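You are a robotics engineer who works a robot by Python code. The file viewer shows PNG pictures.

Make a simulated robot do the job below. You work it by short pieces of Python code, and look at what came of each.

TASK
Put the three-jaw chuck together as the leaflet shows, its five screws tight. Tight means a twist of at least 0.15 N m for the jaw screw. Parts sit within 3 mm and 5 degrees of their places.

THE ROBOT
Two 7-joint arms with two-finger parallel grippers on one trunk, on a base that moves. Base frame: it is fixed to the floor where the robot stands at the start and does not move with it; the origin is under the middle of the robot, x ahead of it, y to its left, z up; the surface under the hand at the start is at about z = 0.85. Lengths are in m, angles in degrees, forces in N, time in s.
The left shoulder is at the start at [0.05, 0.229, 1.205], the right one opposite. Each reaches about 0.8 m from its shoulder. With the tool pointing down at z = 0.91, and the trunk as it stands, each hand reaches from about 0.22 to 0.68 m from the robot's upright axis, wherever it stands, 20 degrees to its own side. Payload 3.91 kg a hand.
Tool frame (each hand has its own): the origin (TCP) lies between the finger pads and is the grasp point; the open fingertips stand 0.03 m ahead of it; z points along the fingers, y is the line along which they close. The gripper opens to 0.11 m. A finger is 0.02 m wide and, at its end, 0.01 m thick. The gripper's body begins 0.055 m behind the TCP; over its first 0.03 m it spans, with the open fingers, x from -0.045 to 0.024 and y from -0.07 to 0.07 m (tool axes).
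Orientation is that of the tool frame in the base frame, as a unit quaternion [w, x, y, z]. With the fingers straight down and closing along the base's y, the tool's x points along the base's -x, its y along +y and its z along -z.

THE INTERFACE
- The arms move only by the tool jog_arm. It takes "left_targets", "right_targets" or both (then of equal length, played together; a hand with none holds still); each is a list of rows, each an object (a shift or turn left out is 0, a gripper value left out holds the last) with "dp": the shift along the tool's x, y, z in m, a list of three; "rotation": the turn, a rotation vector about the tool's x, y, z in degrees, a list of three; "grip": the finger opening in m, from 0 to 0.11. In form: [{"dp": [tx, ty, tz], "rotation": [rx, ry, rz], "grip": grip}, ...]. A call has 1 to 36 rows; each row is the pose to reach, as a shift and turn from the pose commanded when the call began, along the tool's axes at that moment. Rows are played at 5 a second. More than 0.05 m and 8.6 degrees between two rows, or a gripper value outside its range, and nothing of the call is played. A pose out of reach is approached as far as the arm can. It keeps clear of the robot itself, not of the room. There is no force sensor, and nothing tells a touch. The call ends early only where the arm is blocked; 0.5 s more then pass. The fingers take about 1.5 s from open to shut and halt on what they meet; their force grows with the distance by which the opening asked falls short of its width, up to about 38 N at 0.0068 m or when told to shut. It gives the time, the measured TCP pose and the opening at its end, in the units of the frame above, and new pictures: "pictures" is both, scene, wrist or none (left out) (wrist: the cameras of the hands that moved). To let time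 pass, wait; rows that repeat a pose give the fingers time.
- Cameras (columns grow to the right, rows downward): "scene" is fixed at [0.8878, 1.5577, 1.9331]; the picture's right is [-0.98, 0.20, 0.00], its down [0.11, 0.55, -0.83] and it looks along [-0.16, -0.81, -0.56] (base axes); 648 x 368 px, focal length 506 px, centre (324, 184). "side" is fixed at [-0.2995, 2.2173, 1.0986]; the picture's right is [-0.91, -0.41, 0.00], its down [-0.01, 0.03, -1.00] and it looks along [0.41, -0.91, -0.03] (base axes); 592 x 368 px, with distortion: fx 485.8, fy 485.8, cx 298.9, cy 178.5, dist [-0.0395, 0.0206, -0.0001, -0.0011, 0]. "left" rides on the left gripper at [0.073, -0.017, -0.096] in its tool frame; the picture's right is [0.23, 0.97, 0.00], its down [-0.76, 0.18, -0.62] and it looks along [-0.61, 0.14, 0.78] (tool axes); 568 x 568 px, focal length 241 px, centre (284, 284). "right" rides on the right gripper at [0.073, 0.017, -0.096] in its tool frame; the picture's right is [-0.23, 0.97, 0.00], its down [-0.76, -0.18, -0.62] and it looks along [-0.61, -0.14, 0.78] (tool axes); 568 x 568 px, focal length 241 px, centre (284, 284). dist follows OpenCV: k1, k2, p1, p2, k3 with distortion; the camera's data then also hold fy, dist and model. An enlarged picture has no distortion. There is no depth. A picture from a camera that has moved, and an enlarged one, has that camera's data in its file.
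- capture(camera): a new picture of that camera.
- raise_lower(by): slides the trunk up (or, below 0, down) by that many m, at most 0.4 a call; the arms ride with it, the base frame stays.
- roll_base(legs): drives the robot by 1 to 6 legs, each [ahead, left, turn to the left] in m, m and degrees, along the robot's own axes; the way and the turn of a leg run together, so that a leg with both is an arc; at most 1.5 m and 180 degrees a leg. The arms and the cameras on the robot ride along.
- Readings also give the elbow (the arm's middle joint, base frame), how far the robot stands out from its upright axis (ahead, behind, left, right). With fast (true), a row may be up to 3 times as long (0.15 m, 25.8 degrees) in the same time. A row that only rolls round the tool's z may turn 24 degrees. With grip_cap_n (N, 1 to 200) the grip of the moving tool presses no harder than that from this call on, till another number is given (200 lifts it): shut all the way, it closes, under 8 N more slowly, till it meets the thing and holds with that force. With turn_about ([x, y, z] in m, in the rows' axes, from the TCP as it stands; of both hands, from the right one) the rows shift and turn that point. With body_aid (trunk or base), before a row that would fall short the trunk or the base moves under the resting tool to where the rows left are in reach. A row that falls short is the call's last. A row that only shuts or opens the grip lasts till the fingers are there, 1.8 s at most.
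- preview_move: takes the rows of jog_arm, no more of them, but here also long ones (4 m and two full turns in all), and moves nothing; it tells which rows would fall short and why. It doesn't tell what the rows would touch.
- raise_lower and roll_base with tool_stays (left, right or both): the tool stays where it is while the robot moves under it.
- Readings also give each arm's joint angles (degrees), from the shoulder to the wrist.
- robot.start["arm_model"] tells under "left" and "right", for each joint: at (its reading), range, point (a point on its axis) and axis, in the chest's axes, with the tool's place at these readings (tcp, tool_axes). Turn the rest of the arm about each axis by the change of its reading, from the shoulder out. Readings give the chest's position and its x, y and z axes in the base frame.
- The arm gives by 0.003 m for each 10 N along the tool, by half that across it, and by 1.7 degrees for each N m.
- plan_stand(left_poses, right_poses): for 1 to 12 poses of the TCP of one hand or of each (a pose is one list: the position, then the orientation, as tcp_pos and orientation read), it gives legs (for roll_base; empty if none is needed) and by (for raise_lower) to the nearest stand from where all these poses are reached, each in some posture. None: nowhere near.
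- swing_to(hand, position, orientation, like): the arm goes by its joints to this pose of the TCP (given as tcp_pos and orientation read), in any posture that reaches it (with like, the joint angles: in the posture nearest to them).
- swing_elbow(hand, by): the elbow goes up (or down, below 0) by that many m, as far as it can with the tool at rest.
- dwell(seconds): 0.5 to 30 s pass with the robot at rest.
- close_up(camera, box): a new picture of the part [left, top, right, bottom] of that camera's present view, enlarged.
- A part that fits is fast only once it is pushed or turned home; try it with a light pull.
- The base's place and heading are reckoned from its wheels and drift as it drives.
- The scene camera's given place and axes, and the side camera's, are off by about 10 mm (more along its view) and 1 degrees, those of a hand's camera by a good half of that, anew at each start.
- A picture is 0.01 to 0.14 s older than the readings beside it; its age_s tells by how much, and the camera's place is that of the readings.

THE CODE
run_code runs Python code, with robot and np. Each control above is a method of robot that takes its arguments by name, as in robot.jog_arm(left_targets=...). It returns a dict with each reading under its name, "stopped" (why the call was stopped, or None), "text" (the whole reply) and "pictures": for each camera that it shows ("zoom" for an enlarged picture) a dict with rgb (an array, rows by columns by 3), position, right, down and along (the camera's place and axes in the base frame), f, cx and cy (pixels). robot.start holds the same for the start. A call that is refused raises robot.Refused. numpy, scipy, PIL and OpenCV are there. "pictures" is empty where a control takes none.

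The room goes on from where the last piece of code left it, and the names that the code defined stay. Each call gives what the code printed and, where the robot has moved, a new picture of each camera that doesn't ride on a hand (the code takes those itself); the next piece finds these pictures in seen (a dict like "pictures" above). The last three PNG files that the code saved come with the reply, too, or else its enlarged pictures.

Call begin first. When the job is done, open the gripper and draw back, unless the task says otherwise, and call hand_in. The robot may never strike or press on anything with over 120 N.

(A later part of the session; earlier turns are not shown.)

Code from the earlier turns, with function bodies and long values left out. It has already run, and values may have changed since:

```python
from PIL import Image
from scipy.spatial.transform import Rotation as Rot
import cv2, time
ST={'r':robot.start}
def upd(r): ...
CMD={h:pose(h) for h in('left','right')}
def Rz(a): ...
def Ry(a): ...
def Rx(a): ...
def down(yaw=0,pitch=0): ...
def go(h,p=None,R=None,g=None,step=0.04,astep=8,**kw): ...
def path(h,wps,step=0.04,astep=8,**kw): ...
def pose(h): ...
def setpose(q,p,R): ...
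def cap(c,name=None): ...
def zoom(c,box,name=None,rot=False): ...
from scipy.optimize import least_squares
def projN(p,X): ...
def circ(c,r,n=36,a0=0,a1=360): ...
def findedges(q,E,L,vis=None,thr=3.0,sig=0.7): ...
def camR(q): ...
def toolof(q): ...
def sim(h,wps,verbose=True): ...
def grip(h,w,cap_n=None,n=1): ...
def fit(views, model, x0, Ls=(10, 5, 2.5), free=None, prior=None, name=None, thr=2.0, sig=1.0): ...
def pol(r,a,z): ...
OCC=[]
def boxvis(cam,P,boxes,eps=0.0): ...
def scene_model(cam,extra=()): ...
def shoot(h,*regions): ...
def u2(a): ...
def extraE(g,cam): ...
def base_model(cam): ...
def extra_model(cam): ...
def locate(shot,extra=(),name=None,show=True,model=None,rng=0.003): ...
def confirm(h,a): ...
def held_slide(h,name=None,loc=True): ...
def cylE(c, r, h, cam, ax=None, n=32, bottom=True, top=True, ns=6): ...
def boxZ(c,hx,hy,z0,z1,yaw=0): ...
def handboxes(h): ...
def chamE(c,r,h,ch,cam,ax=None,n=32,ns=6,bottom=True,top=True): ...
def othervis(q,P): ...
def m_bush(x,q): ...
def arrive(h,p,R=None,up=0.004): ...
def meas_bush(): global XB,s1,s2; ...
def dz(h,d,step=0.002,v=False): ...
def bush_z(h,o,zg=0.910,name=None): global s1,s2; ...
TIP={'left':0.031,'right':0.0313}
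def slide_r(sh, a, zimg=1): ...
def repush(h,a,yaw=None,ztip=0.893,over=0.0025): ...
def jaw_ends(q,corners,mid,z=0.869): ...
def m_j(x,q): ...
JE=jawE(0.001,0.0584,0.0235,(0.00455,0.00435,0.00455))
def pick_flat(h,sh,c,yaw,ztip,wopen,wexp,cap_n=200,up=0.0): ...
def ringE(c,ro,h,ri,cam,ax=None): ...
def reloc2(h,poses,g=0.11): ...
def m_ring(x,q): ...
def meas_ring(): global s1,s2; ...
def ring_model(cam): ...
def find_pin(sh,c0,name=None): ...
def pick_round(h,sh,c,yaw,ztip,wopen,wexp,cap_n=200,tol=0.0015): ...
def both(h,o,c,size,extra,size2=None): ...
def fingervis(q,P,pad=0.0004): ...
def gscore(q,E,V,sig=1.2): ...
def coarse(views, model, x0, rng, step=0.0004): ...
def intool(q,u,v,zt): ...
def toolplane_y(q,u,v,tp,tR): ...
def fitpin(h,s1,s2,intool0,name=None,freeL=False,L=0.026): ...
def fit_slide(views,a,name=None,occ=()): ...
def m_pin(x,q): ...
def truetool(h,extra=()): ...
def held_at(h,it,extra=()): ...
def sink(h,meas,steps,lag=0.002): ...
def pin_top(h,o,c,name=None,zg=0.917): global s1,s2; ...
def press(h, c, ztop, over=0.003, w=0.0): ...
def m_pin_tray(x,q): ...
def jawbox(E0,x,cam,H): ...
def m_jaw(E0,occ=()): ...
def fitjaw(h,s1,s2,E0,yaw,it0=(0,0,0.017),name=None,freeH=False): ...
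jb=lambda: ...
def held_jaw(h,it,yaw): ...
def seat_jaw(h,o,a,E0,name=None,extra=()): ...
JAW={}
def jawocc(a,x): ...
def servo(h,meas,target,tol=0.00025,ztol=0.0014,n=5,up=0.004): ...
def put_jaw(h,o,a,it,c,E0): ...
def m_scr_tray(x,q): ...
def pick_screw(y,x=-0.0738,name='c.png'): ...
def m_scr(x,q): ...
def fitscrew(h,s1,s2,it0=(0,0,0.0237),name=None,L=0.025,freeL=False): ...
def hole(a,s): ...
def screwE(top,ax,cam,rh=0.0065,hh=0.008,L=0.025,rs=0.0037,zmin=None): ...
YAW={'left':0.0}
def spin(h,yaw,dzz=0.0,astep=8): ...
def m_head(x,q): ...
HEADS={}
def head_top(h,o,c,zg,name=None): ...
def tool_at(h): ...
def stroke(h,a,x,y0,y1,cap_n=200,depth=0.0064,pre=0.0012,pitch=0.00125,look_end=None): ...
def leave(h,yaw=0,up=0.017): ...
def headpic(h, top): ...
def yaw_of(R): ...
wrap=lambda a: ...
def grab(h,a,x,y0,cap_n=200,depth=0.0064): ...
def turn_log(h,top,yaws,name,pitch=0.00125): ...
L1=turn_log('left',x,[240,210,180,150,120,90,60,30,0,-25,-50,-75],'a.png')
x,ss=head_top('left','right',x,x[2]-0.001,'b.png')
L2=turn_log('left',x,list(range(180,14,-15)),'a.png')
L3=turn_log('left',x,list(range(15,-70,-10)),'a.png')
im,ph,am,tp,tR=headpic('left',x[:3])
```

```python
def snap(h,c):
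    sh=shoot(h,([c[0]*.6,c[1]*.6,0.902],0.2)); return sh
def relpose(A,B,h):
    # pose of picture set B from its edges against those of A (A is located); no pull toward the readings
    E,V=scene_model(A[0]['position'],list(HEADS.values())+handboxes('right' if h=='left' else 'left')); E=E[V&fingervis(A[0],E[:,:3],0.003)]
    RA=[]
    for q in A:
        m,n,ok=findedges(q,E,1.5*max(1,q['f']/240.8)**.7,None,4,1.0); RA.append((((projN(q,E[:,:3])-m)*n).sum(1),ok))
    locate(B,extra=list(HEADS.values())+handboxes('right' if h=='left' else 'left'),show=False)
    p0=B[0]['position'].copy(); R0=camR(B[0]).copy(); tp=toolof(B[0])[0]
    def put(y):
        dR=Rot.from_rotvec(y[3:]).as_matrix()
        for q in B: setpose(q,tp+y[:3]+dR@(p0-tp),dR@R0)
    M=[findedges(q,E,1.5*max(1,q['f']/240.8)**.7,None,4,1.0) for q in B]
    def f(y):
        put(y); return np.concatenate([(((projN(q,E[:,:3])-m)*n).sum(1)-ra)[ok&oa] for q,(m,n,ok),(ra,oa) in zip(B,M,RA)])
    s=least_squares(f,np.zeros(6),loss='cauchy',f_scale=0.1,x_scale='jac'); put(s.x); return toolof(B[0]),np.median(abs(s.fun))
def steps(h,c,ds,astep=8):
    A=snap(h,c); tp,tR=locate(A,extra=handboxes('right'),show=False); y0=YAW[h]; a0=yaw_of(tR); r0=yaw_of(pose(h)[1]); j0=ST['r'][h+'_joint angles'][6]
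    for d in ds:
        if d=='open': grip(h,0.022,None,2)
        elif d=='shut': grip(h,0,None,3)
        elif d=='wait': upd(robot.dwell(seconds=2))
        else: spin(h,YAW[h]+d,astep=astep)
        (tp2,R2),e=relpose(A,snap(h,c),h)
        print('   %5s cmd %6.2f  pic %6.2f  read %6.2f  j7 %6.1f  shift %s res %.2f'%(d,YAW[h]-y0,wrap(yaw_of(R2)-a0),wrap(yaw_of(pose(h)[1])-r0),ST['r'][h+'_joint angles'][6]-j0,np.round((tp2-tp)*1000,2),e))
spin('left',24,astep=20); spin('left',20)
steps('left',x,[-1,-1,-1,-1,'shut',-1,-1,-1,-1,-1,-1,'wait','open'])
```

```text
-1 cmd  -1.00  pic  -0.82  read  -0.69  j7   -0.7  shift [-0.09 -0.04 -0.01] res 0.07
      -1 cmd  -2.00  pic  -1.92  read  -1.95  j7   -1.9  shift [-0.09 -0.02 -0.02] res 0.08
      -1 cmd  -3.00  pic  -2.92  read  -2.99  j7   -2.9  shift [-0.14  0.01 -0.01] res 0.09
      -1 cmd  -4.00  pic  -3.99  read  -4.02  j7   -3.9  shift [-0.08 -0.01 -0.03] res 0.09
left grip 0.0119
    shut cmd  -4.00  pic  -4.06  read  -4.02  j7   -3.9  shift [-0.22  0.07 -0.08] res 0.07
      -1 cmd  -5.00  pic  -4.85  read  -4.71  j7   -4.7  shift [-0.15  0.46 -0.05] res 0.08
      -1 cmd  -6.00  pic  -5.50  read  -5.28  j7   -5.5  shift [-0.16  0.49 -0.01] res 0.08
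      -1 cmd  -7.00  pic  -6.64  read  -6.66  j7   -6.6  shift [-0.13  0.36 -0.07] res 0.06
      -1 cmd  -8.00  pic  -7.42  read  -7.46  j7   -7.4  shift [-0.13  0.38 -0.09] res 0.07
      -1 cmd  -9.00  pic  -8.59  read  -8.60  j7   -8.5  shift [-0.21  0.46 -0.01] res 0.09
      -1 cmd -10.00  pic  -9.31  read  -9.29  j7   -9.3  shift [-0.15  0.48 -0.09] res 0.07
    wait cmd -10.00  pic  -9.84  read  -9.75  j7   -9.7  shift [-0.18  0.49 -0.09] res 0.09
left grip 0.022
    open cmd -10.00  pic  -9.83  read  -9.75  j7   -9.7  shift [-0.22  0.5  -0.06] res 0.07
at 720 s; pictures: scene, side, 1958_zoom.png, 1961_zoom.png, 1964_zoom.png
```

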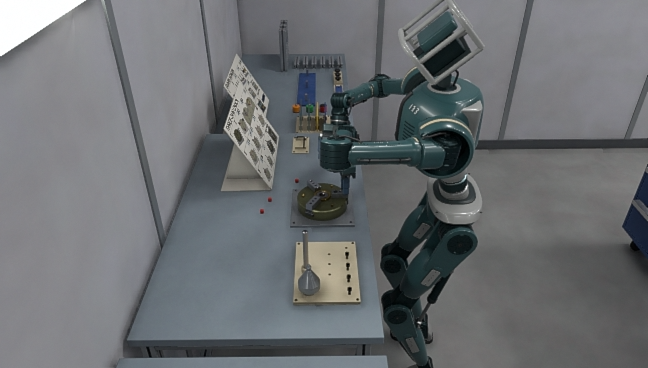

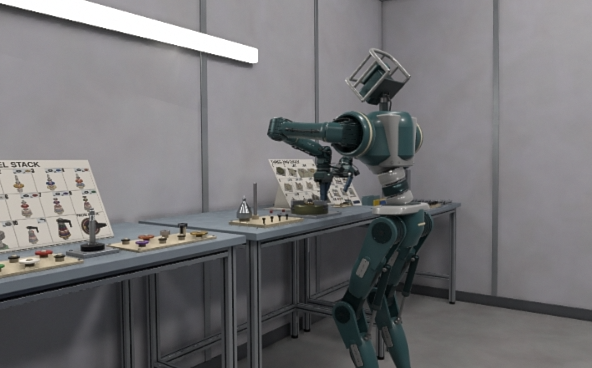

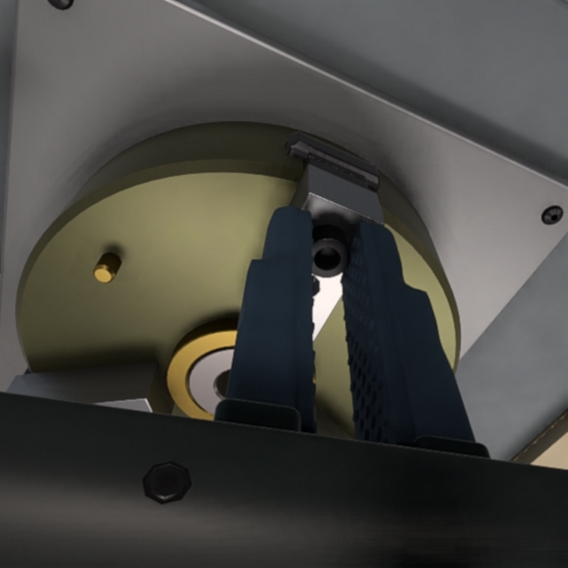

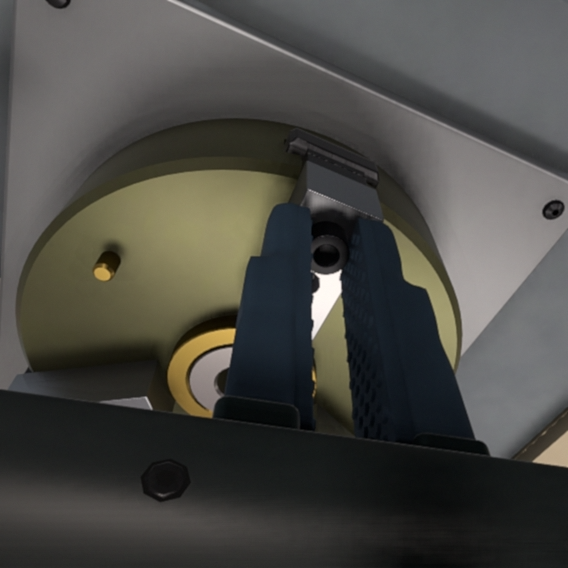

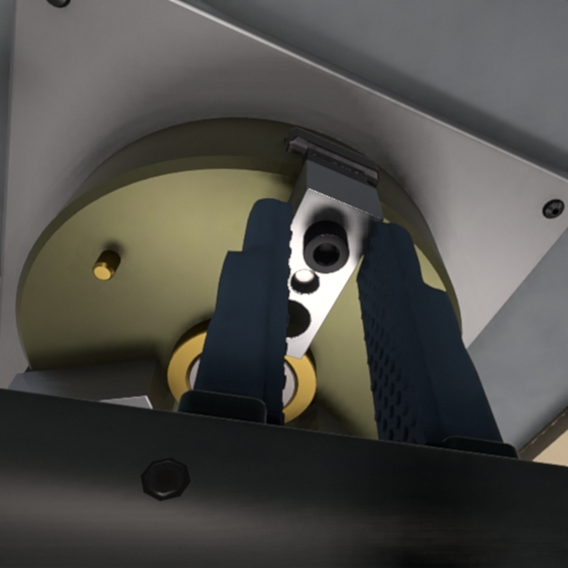

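```python
leave('left'); x,ss=head_top('left','right',x,0.9305,'b.png')
SCREWS={(180,1):x}; HEADS[(180,1)]=boxZ(x[:2],0.0062,0.0062,0.9226,0.9306)
dz('left',0.03,0.015)
path('right',[([-0.02,-0.22,1.03],down(-260,10)),([-0.02,-0.25,1.04],down(-180,0))],step=0.03)
path('right',[([0.0,-0.28,1.05],down(-90,0))],step=0.03)
```

```text
left grip 0.022
   head top [-78.79   0.09 930.76] [ 1.2 -0.7] 0.45 84
right t 726.0 p [-0.0195 -0.2498  1.0397] err mm [ 0.5  0.2 -0.3] rot [-0.2 -0.1  0.2] g 0.1101 j [75.6, 51.9, -68.5, 115.9, -93.8, 103.0, 56.9]
right t 729.0 p [-0.0008 -0.2789  1.0497] err mm [-0.8  1.1 -0.3] rot [ 0.1 -0.1 -0. ] g 0.1101 j [77.2, 53.9, -68.7, 110.4, -93.4, 102.6, -39.9]
at 729 s; pictures: scene, side, b.png
```

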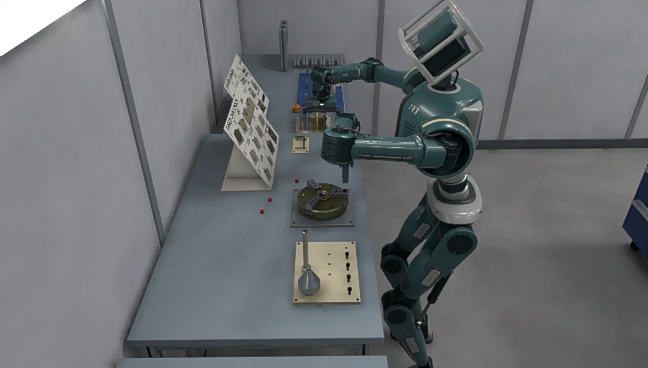

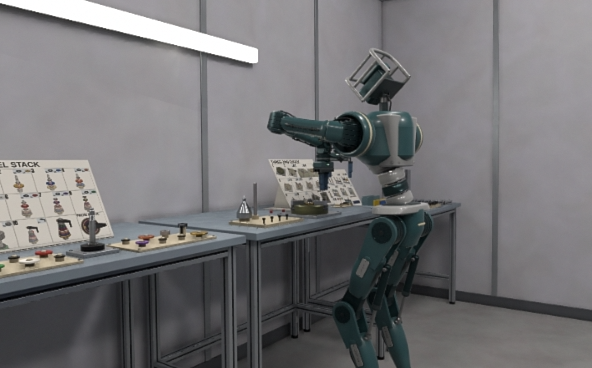

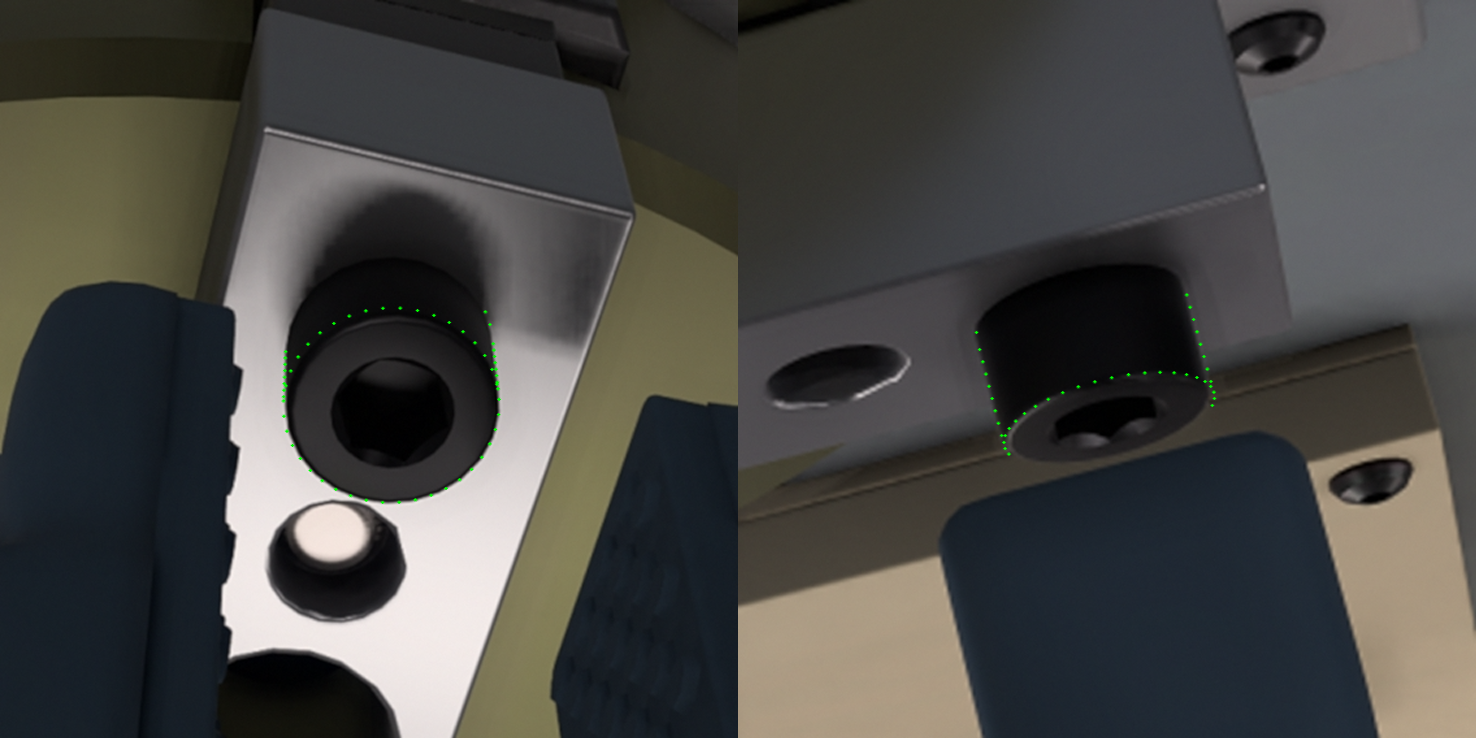

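```python
wp=[([0.03,-0.3,1.07],down(-20,15)),([0.1,-0.32,1.06],down(-8,42))]
print(sim('right',wp)); path('right',wp,step=0.03)
q=cap('right','a.png')
```

```text
worst (0.20649947815478345, 'cam', 'table', array([ 0.1 , -0.32,  1.06])) end j [  78.   62.  -77.  116. -130.   72. -119.] elbow [-0.2398 -0.5126  1.1805]
(0.20649947815478345, 'cam', 'table', array([ 0.1 , -0.32,  1.06]))
right t 732.2 p [ 0.0999 -0.32    1.0586] err mm [-0.1 -0.  -1.4] rot [-0.2 -0.2  0.1] g 0.1101 j [74.2, 61.7, -73.3, 116.0, -131.4, 72.6, -120.0]
at 732 s; pictures: scene, side, a.png
```

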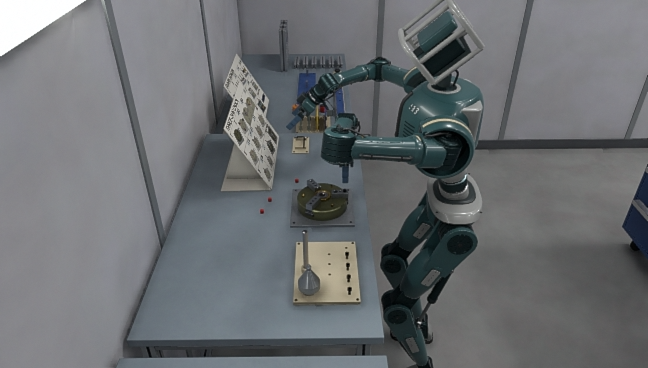

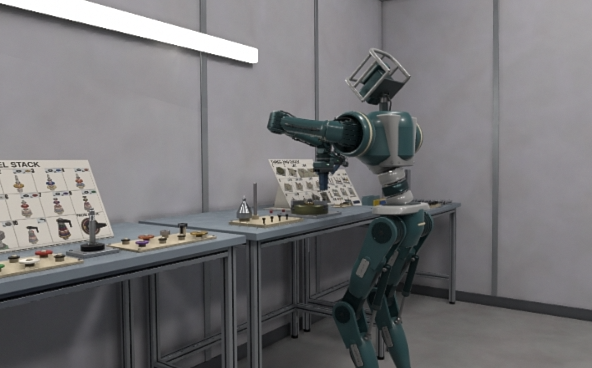

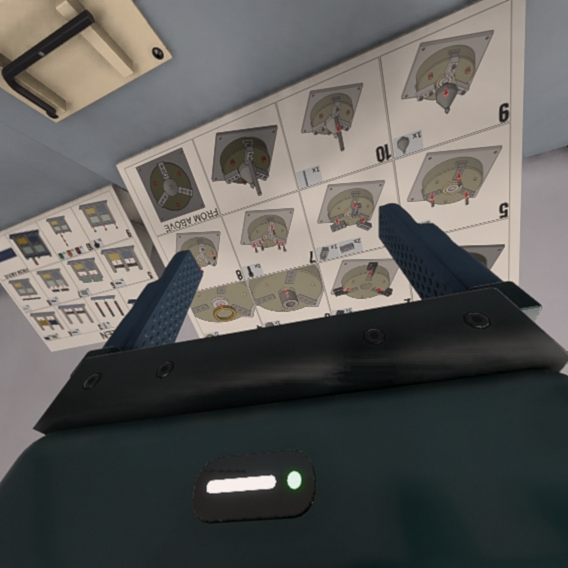

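```python
def zr(box):
    z=zoom('right',box); return cv2.resize(z['rgb'][::-1,::-1],(760,760),interpolation=cv2.INTER_CUBIC)
Image.fromarray(np.hstack([zr([222,186,318,282]),zr([158,205,242,289])])).save('a.png')
Image.fromarray(np.hstack([zr([385,20,515,150]),zr([280,70,395,185])])).save('b.png')
Image.fromarray(np.hstack([zr([195,112,295,212]),zr([122,138,218,234])])).save('c.png')
```

```text
at 732 s; pictures: a.png, b.png, c.png
```

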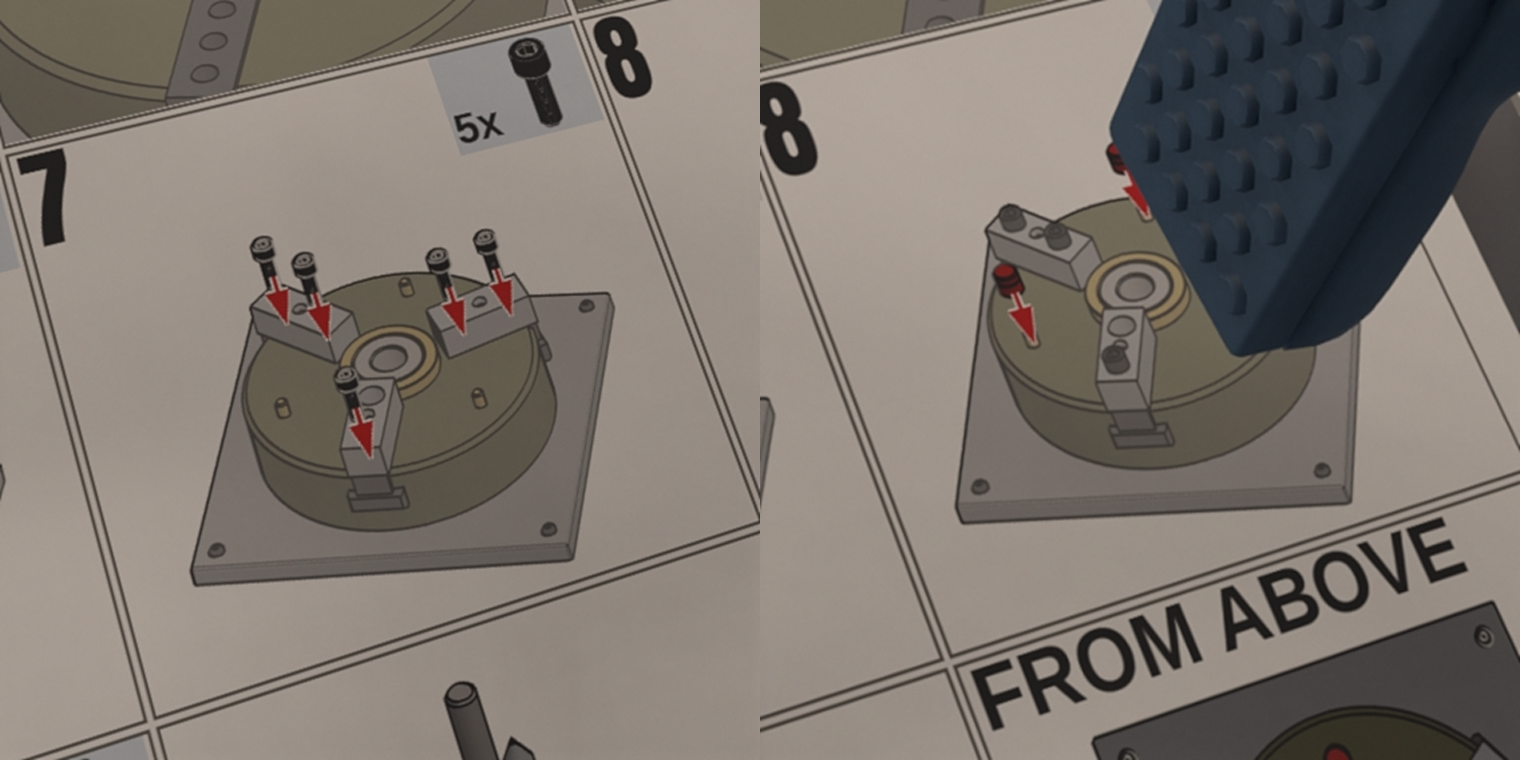

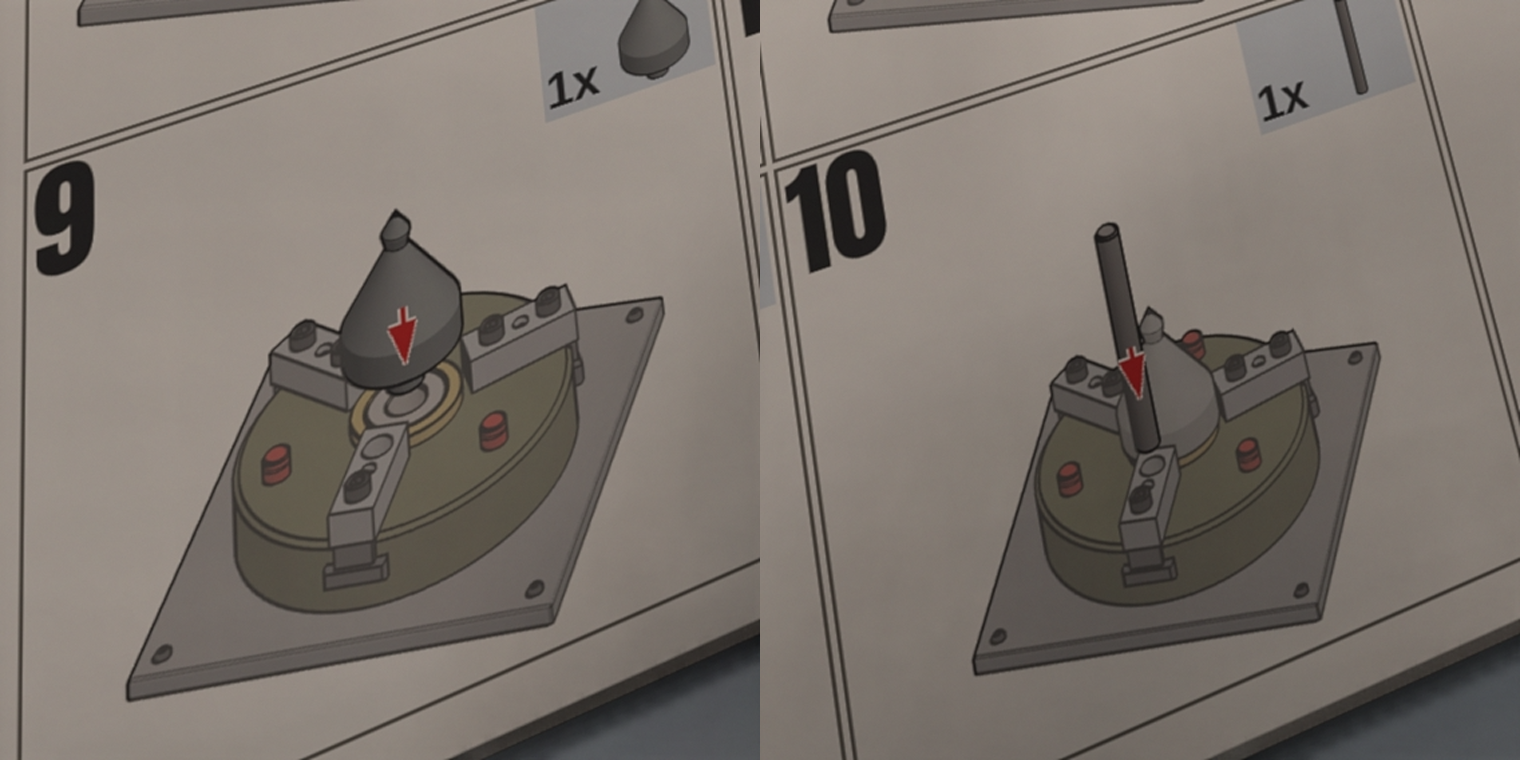

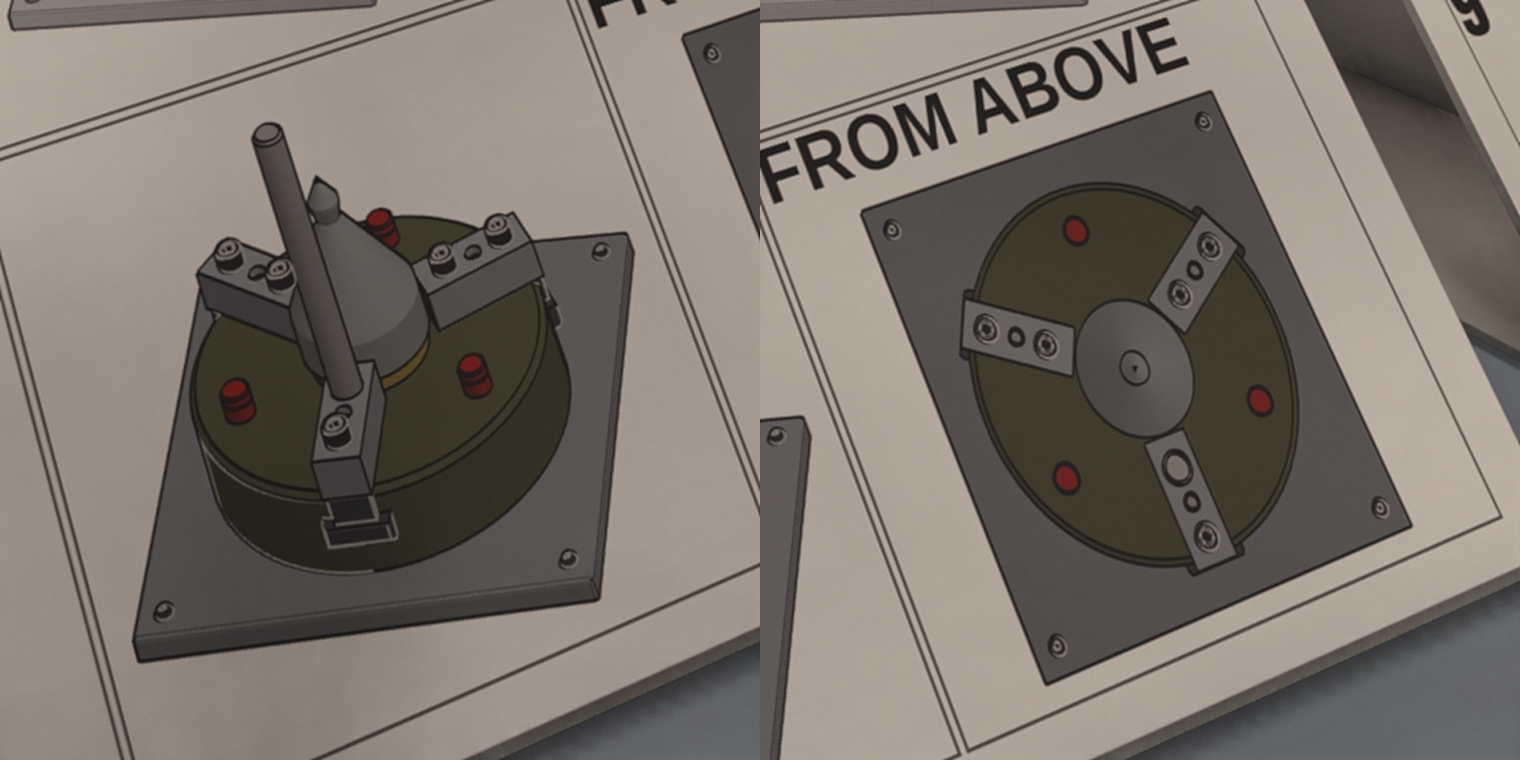

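```python
path('right',[([0.03,-0.3,1.07],down(-20,15)),([0.0,-0.28,1.05],down(-120,0))],step=0.03,verbose=False)
path('right',[([-0.02,-0.25,1.04],down(-200,0)),([-0.02,-0.2,1.02],down(-260,10))],step=0.03,verbose=False)
path('right',[(pol(0.155,-100,0.99),down(-280,33))],step=0.03)
def m_head(x,q):
    E,V=chamE(x[:3],0.0065,0.008,0.0004,q['position'],Rx(x[3])@Ry(x[4]),n=40,ns=8); V[40:80]=False
    P=E[:,:3].copy(); P[:,2]=np.maximum(P[:,2],0.9232)
    return E,V&othervis(q,E[:,:3])&boxvis(q['position'],P,list(OCC)+[b for b in HEADS.values() if np.linalg.norm(b[0][:2]-x[:2])>0.01])
def bring_screw(ytray,a,s):
    if CMD['left'][0][2]<0.995: go('left',CMD['left'][0]*[1,1,0]+[0,0,1.0],None,step=0.02,verbose=False)
    spin('left',0,astep=20)
    path('left',[([-0.07,0.17,1.0],down(0),0.028),([-0.0738,ytray,0.99],down(0))],step=0.035,verbose=False)
    pick_screw(ytray)
    c=hole(a,s)
    wp=[([-0.06,0.17,1.01],down(0)),([c[0],c[1],1.01],down(0))]
    w=sim('left',wp,False); assert w[0]>0.02,w
    path('left',wp,step=0.03,verbose=False); go('left',[c[0],c[1],c[2]+0.0555+0.007],step=0.008,verbose=False)
    s1,s2=both('left','right',c+[0,0,0.012],0.07,list(HEADS.values()))
    xp,it=fitscrew('left',s1,s2,name='a.png',L=0.0245)
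    m=m_jaw(JE,[boxZ(xp[:2],0.0045,0.0045,xp[2]-0.033,xp[2]),boxZ(xp[:2],0.007,0.007,xp[2]-0.008,xp[2])]+list(HEADS.values()))
    x0=coarse([s1[1],s2[1]],m,JAW[a],(.0012,.0012,0))
    x,e,n=fit([s1[1],s2[1]],m,x0,Ls=(6,3),free=[0,1,3],prior=np.array([.002,.002,.002,2,2,2,.002]),name='b.png',sig=1.2)
    print('   jaw',a,'r,t,z',np.round(Rz(-a)@x[:3]*1000,2),np.round(x[3]-a-180,2),round(e,2),n); JAW[a]=x
    return it
SIT=bring_screw(0.281,60,-1)
```

```text
right t 741.0 p [-0.0271 -0.1508  0.9896] err mm [-0.2  1.8 -0.4] rot [-0.  -0.1 -0.2] g 0.1101 j [53.0, 52.5, -58.9, 120.1, -94.7, 70.7, 154.1]
   screw [-73.78 279.95 884.2 ] 0.31 54
left grip 0.0116
worst (0.0981001623032754, 'body', 'rod', array([-0.07 ,  0.253,  1.002])) end j [  99.   28. -103.  105.  -84.   79. -101.] elbow [-0.0507  0.3277  1.2537]
   screw top [ 21.01  41.29 960.78] [-0.9  0.7] L 24.5 0.43 116 top in tool [ 1.31  0.37 22.44] tip in tool [ 1.7  -0.18 54.94]
   jaw 60 r,t,z [ 63.05   0.69 922.59] -0.01 0.48 149
at 754 s; pictures: scene, side, c.png, a.png, b.png
```

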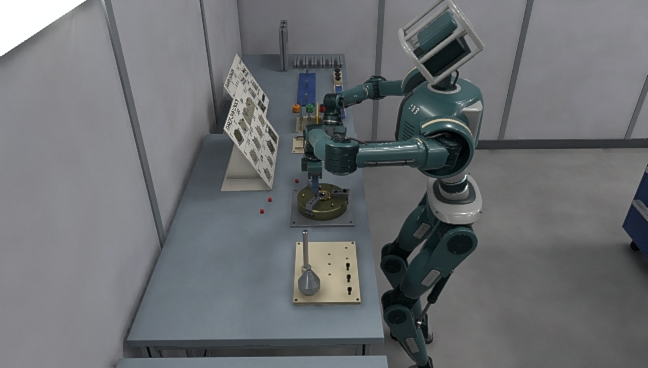

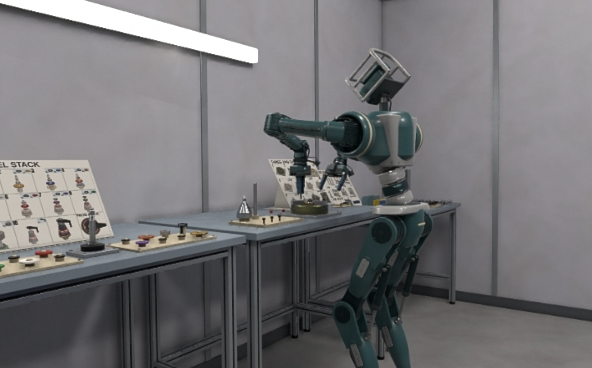

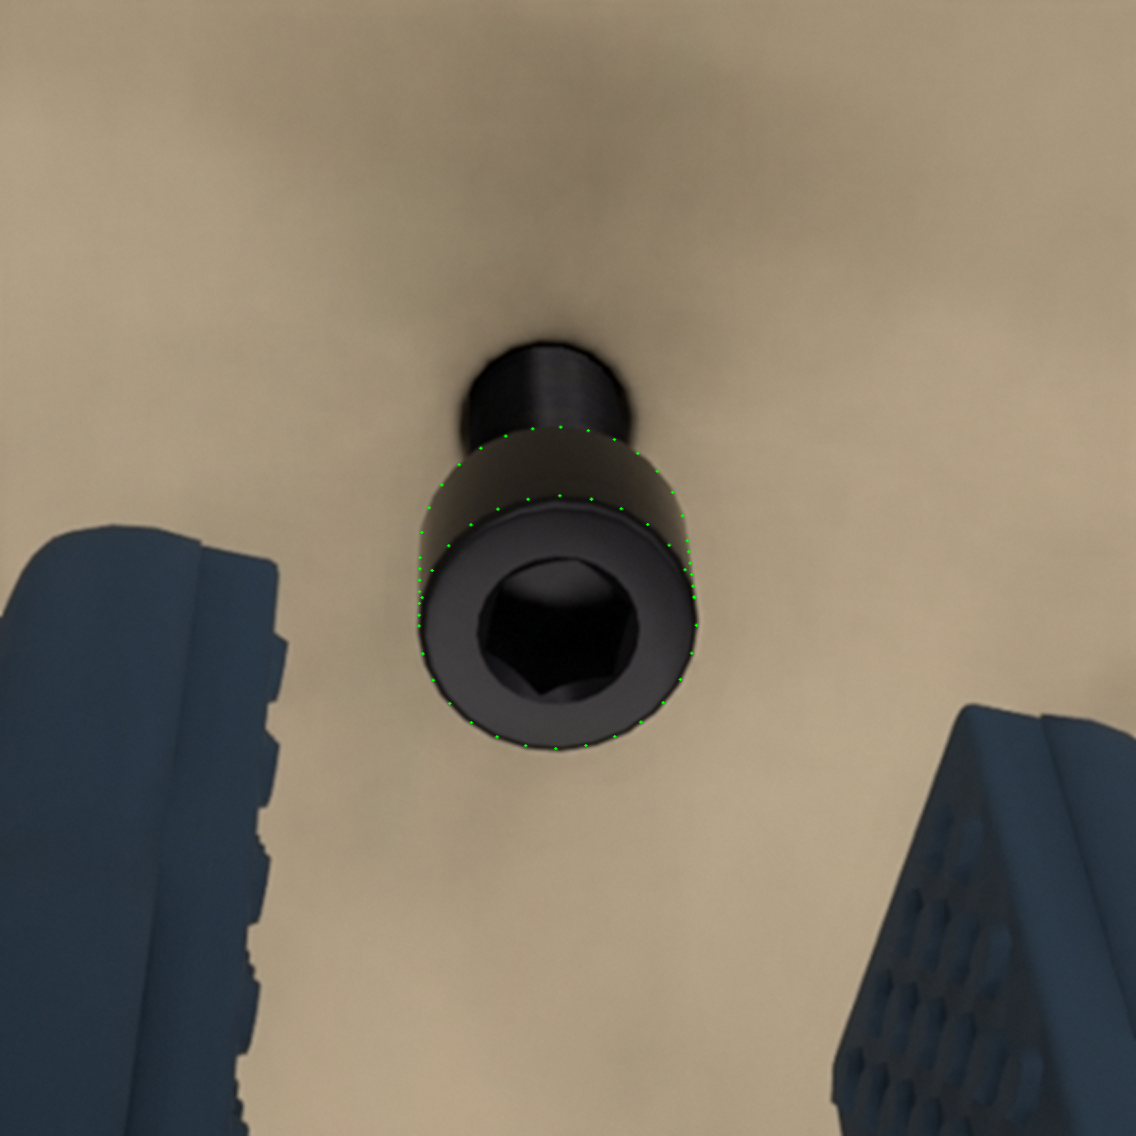

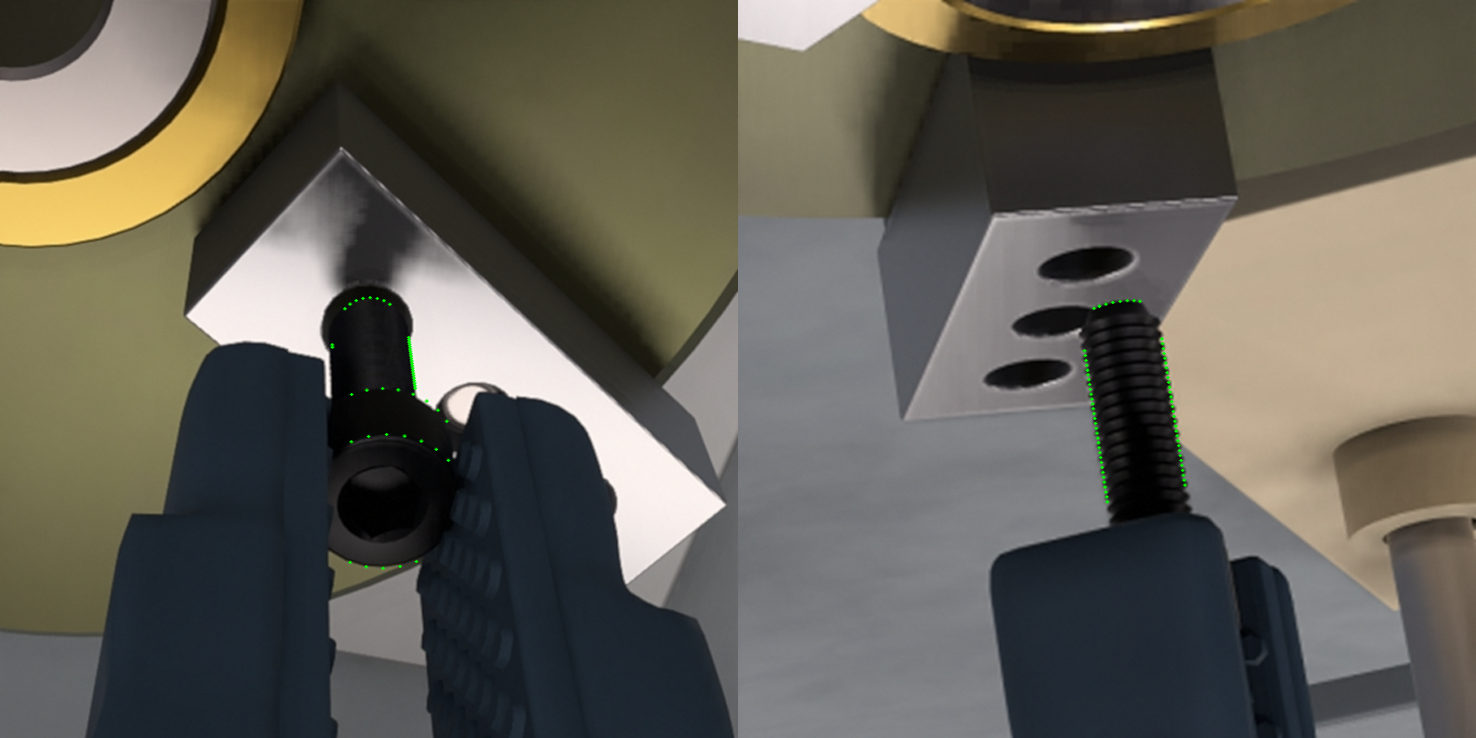

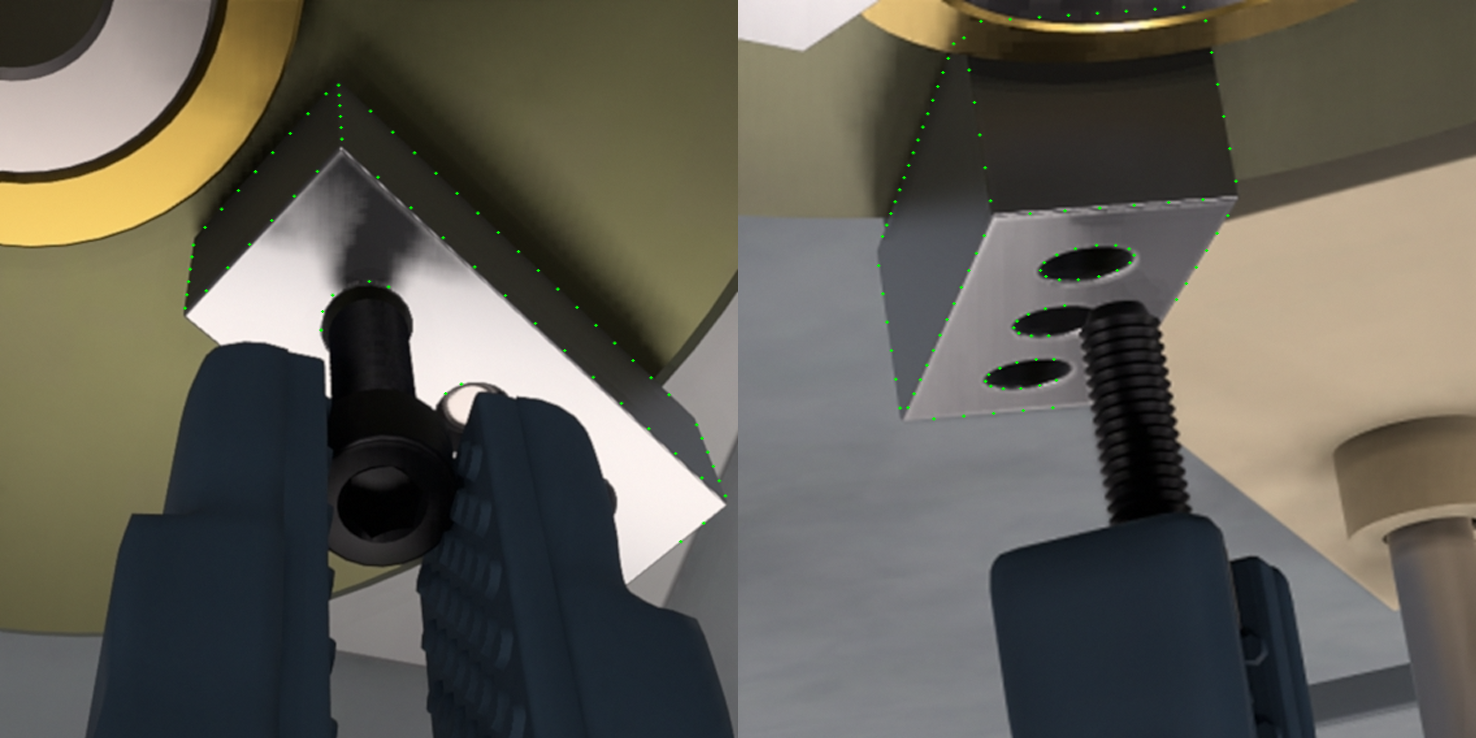

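```python
def yawrange(h='left'):
    j7=ST['r'][h+'_joint angles'][6]; return YAW[h]+(160-j7),YAW[h]-(j7+158)
def start_screw(a,s,it):
    c=hole(a,s); ms=held_at('left',it,list(HEADS.values()))
    ok=servo('left',ms,[c[0],c[1],c[2]+0.003],tol=0.0006,n=8); assert ok
    ok=sink('left',ms,[0.005,0.005,0.005,0.005],lag=0.002); assert ok
    z=ms()[2]; dz('left',-(z-0.9022)-0.0018); t=ms(); print('   tip at',np.round(t*1000,2)); assert t[2]<0.9032
    y1=max(yawrange()[1],-75); spin('left',y1,-0.0002)
    leave('left'); x,ss=head_top('left','right',c,0.935,'a.png'); return x
def run_in(a,x,until=0.9322,n=4):
    for k in range(n):
        if x[2]<until: break
        y0,y1=yawrange(); y0=np.floor(y0); y1=np.ceil(max(y1,y0-320))
        grab('left',a,x,y0); z0=x[2]
        go('left',CMD['left'][0]-0.0004*u2(a)-[0,0,0.001],None,verbose=False,chk=False); spin('left',y1,-0.00125*(y0-y1)/360)
        leave('left'); x,ss=head_top('left','right',x,x[2]-0.001,'b.png'); print('   stroke',y0,y1,'went in',round((z0-x[2])*1000,2))
        if z0-x[2]<0.0006: break
    return x
x=start_screw(60,-1,SIT); x=run_in(60,x,until=0.9325); SCREWS[(60,-1)]=x; HEADS[(60,-1)]=boxZ(x[:2],0.0062,0.0062,0.9226,x[2])
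```

```text
off mm [-2.34 -0.34  2.7 ]
   off mm [ 0.14 -0.75  0.53]
   off mm [-0.93  0.27 -0.14]
   off mm [0.07 0.26 0.12]
   at [ 23.05  41.28 920.38] lag -0.32
   at [ 23.08  41.37 915.59] lag -0.12
   at [ 23.32  41.27 910.9 ] lag 0.19
   at [ 23.35  41.01 905.88] lag 0.17
   tip at [ 23.74  41.04 900.26]
left grip 0.0222
   head top [ 23.58  42.5  931.59] [-2.   1.6] 1.08 100
at 766 s; pictures: scene, side, a.png
```

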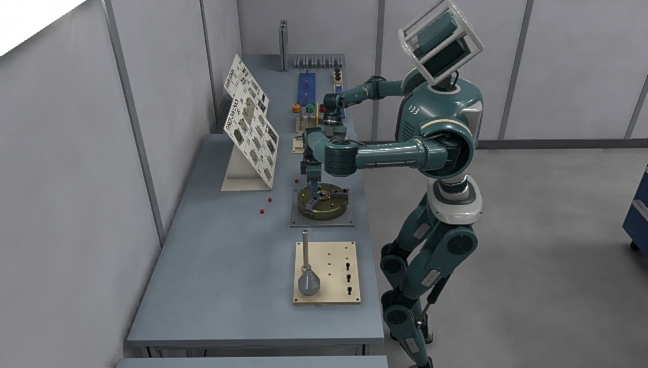

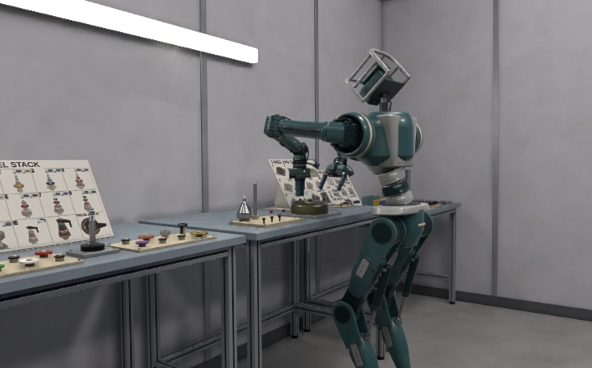

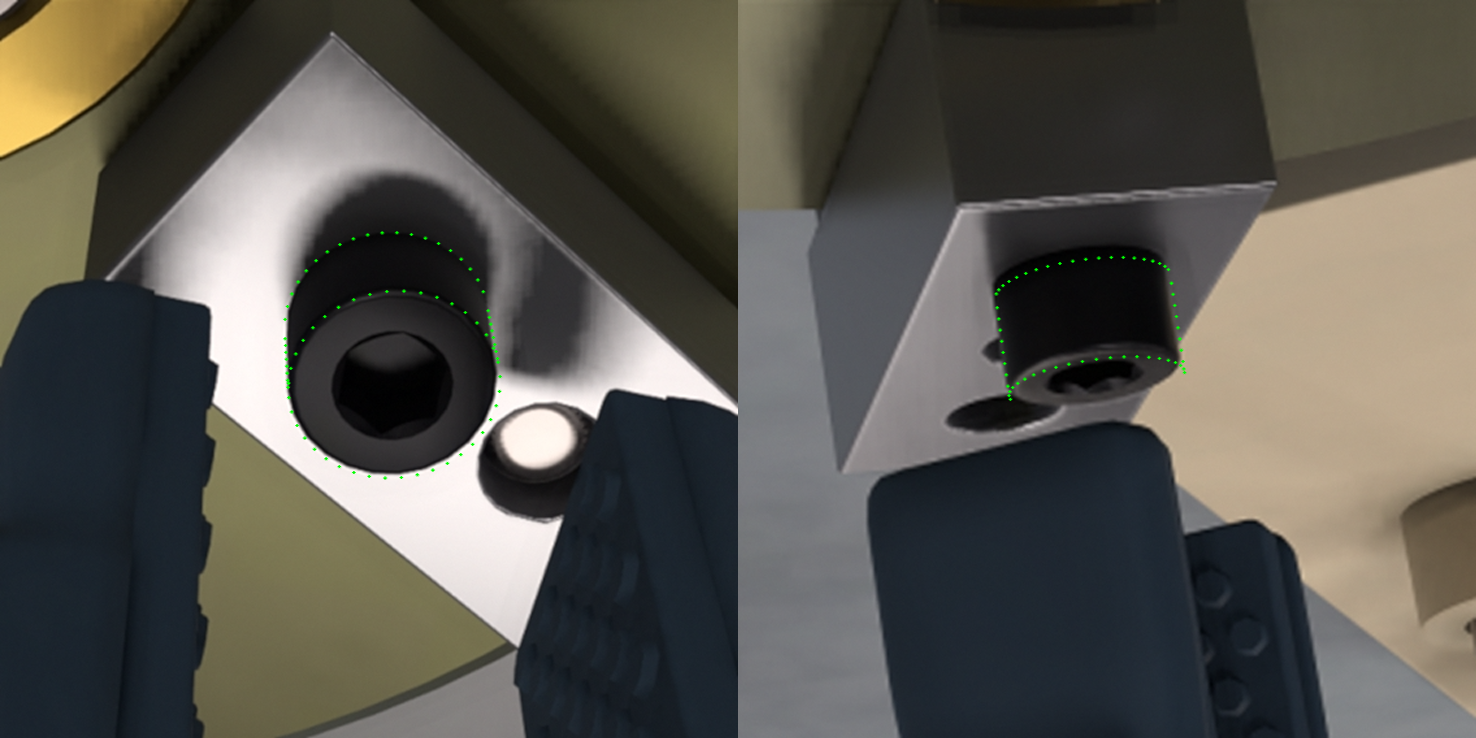

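```python
x,ss=head_top('left','right',[0.0236,0.041],0.9306,'a.png')
grab('left',60,x,0)
ta=tool_at('left'); t0=ta()
for k in range(3):
    dz('left',0.0015); t=ta(); print(k,np.round((t-t0)*1000,2))
s1,s2=both('left','right',x[:3],0.05,[]); Image.fromarray(np.hstack([s1[1]['rgb'],s2[1]['rgb']])).save('b.png')
```

```text
head top [ 23.73  42.47 930.72] [-0.3 -0.4] 0.49 124
   off mm [-0.18  0.12  0.38]
left grip 0.0115
0 [0.06 0.03 0.87]
1 [-0.02  0.07  3.23]
2 [-0.06  0.02  4.47]
at 771 s; pictures: scene, side, a.png, b.png
```

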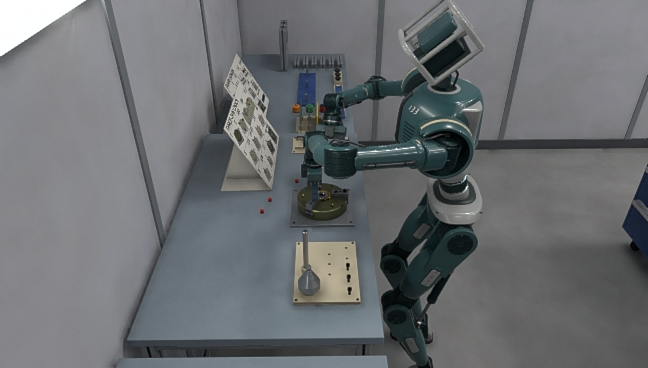

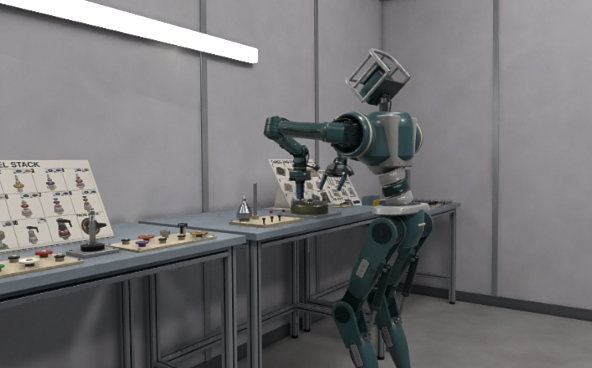

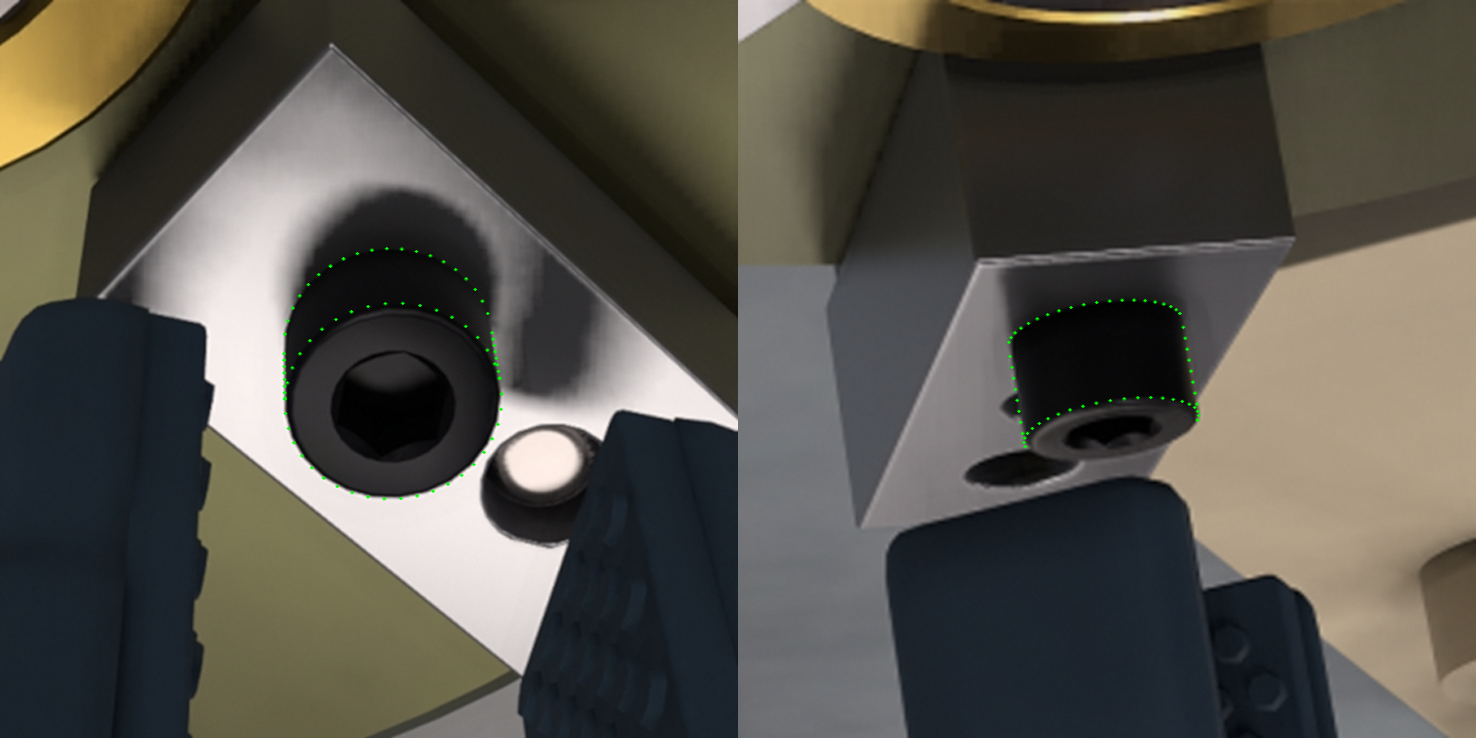

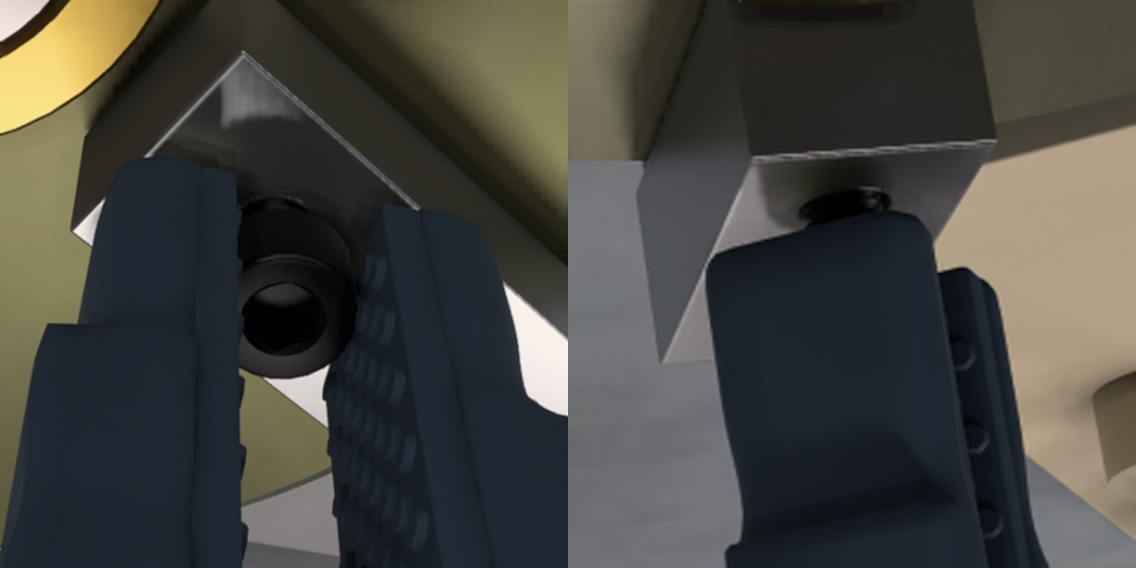

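```python
dz('left',0.004); 
HT=x[:3]-t0   # head top from the tool, base axes, at this yaw
print('head',np.round(Rz(-60)@(ta()+HT)*1000,2))
for k in range(2):
    go('left',CMD['left'][0]-0.0017*u2(60),None,verbose=False,chk=False); print('in',np.round(Rz(-60)@(ta()+HT)*1000,2),'cmd',np.round(Rz(-60)@(CMD['left'][0]+HT)*1000,2))
for k in range(6):
    dz('left',-0.0012); print('down',np.round(Rz(-60)@(ta()+HT)*1000,2),'cmd',np.round(Rz(-60)@(CMD['left'][0]+HT)*1000,2))
s1,s2=both('left','right',x[:3],0.09,[]); Image.fromarray(np.hstack([s1[1]['rgb'],s2[1]['rgb']])).save('b.png')
```

```text
head [ 48.82   0.71 940.02]
in [ 47.57   1.15 939.92] cmd [ 47.92   0.58 941.21]
in [ 45.93   1.17 939.91] cmd [ 46.22   0.58 941.21]
down [ 45.87   1.28 939.01] cmd [ 46.22   0.58 940.01]
down [ 45.94   1.18 937.63] cmd [ 46.22   0.58 938.81]
down [ 45.52   0.63 936.55] cmd [ 46.22   0.58 937.61]
down [ 45.68   0.59 935.67] cmd [ 46.22   0.58 936.41]
down [ 45.6    0.64 935.64] cmd [ 46.22   0.58 935.21]
down [ 45.7    0.6  935.58] cmd [ 46.22   0.58 934.01]
at 775 s; pictures: scene, side, b.png
```

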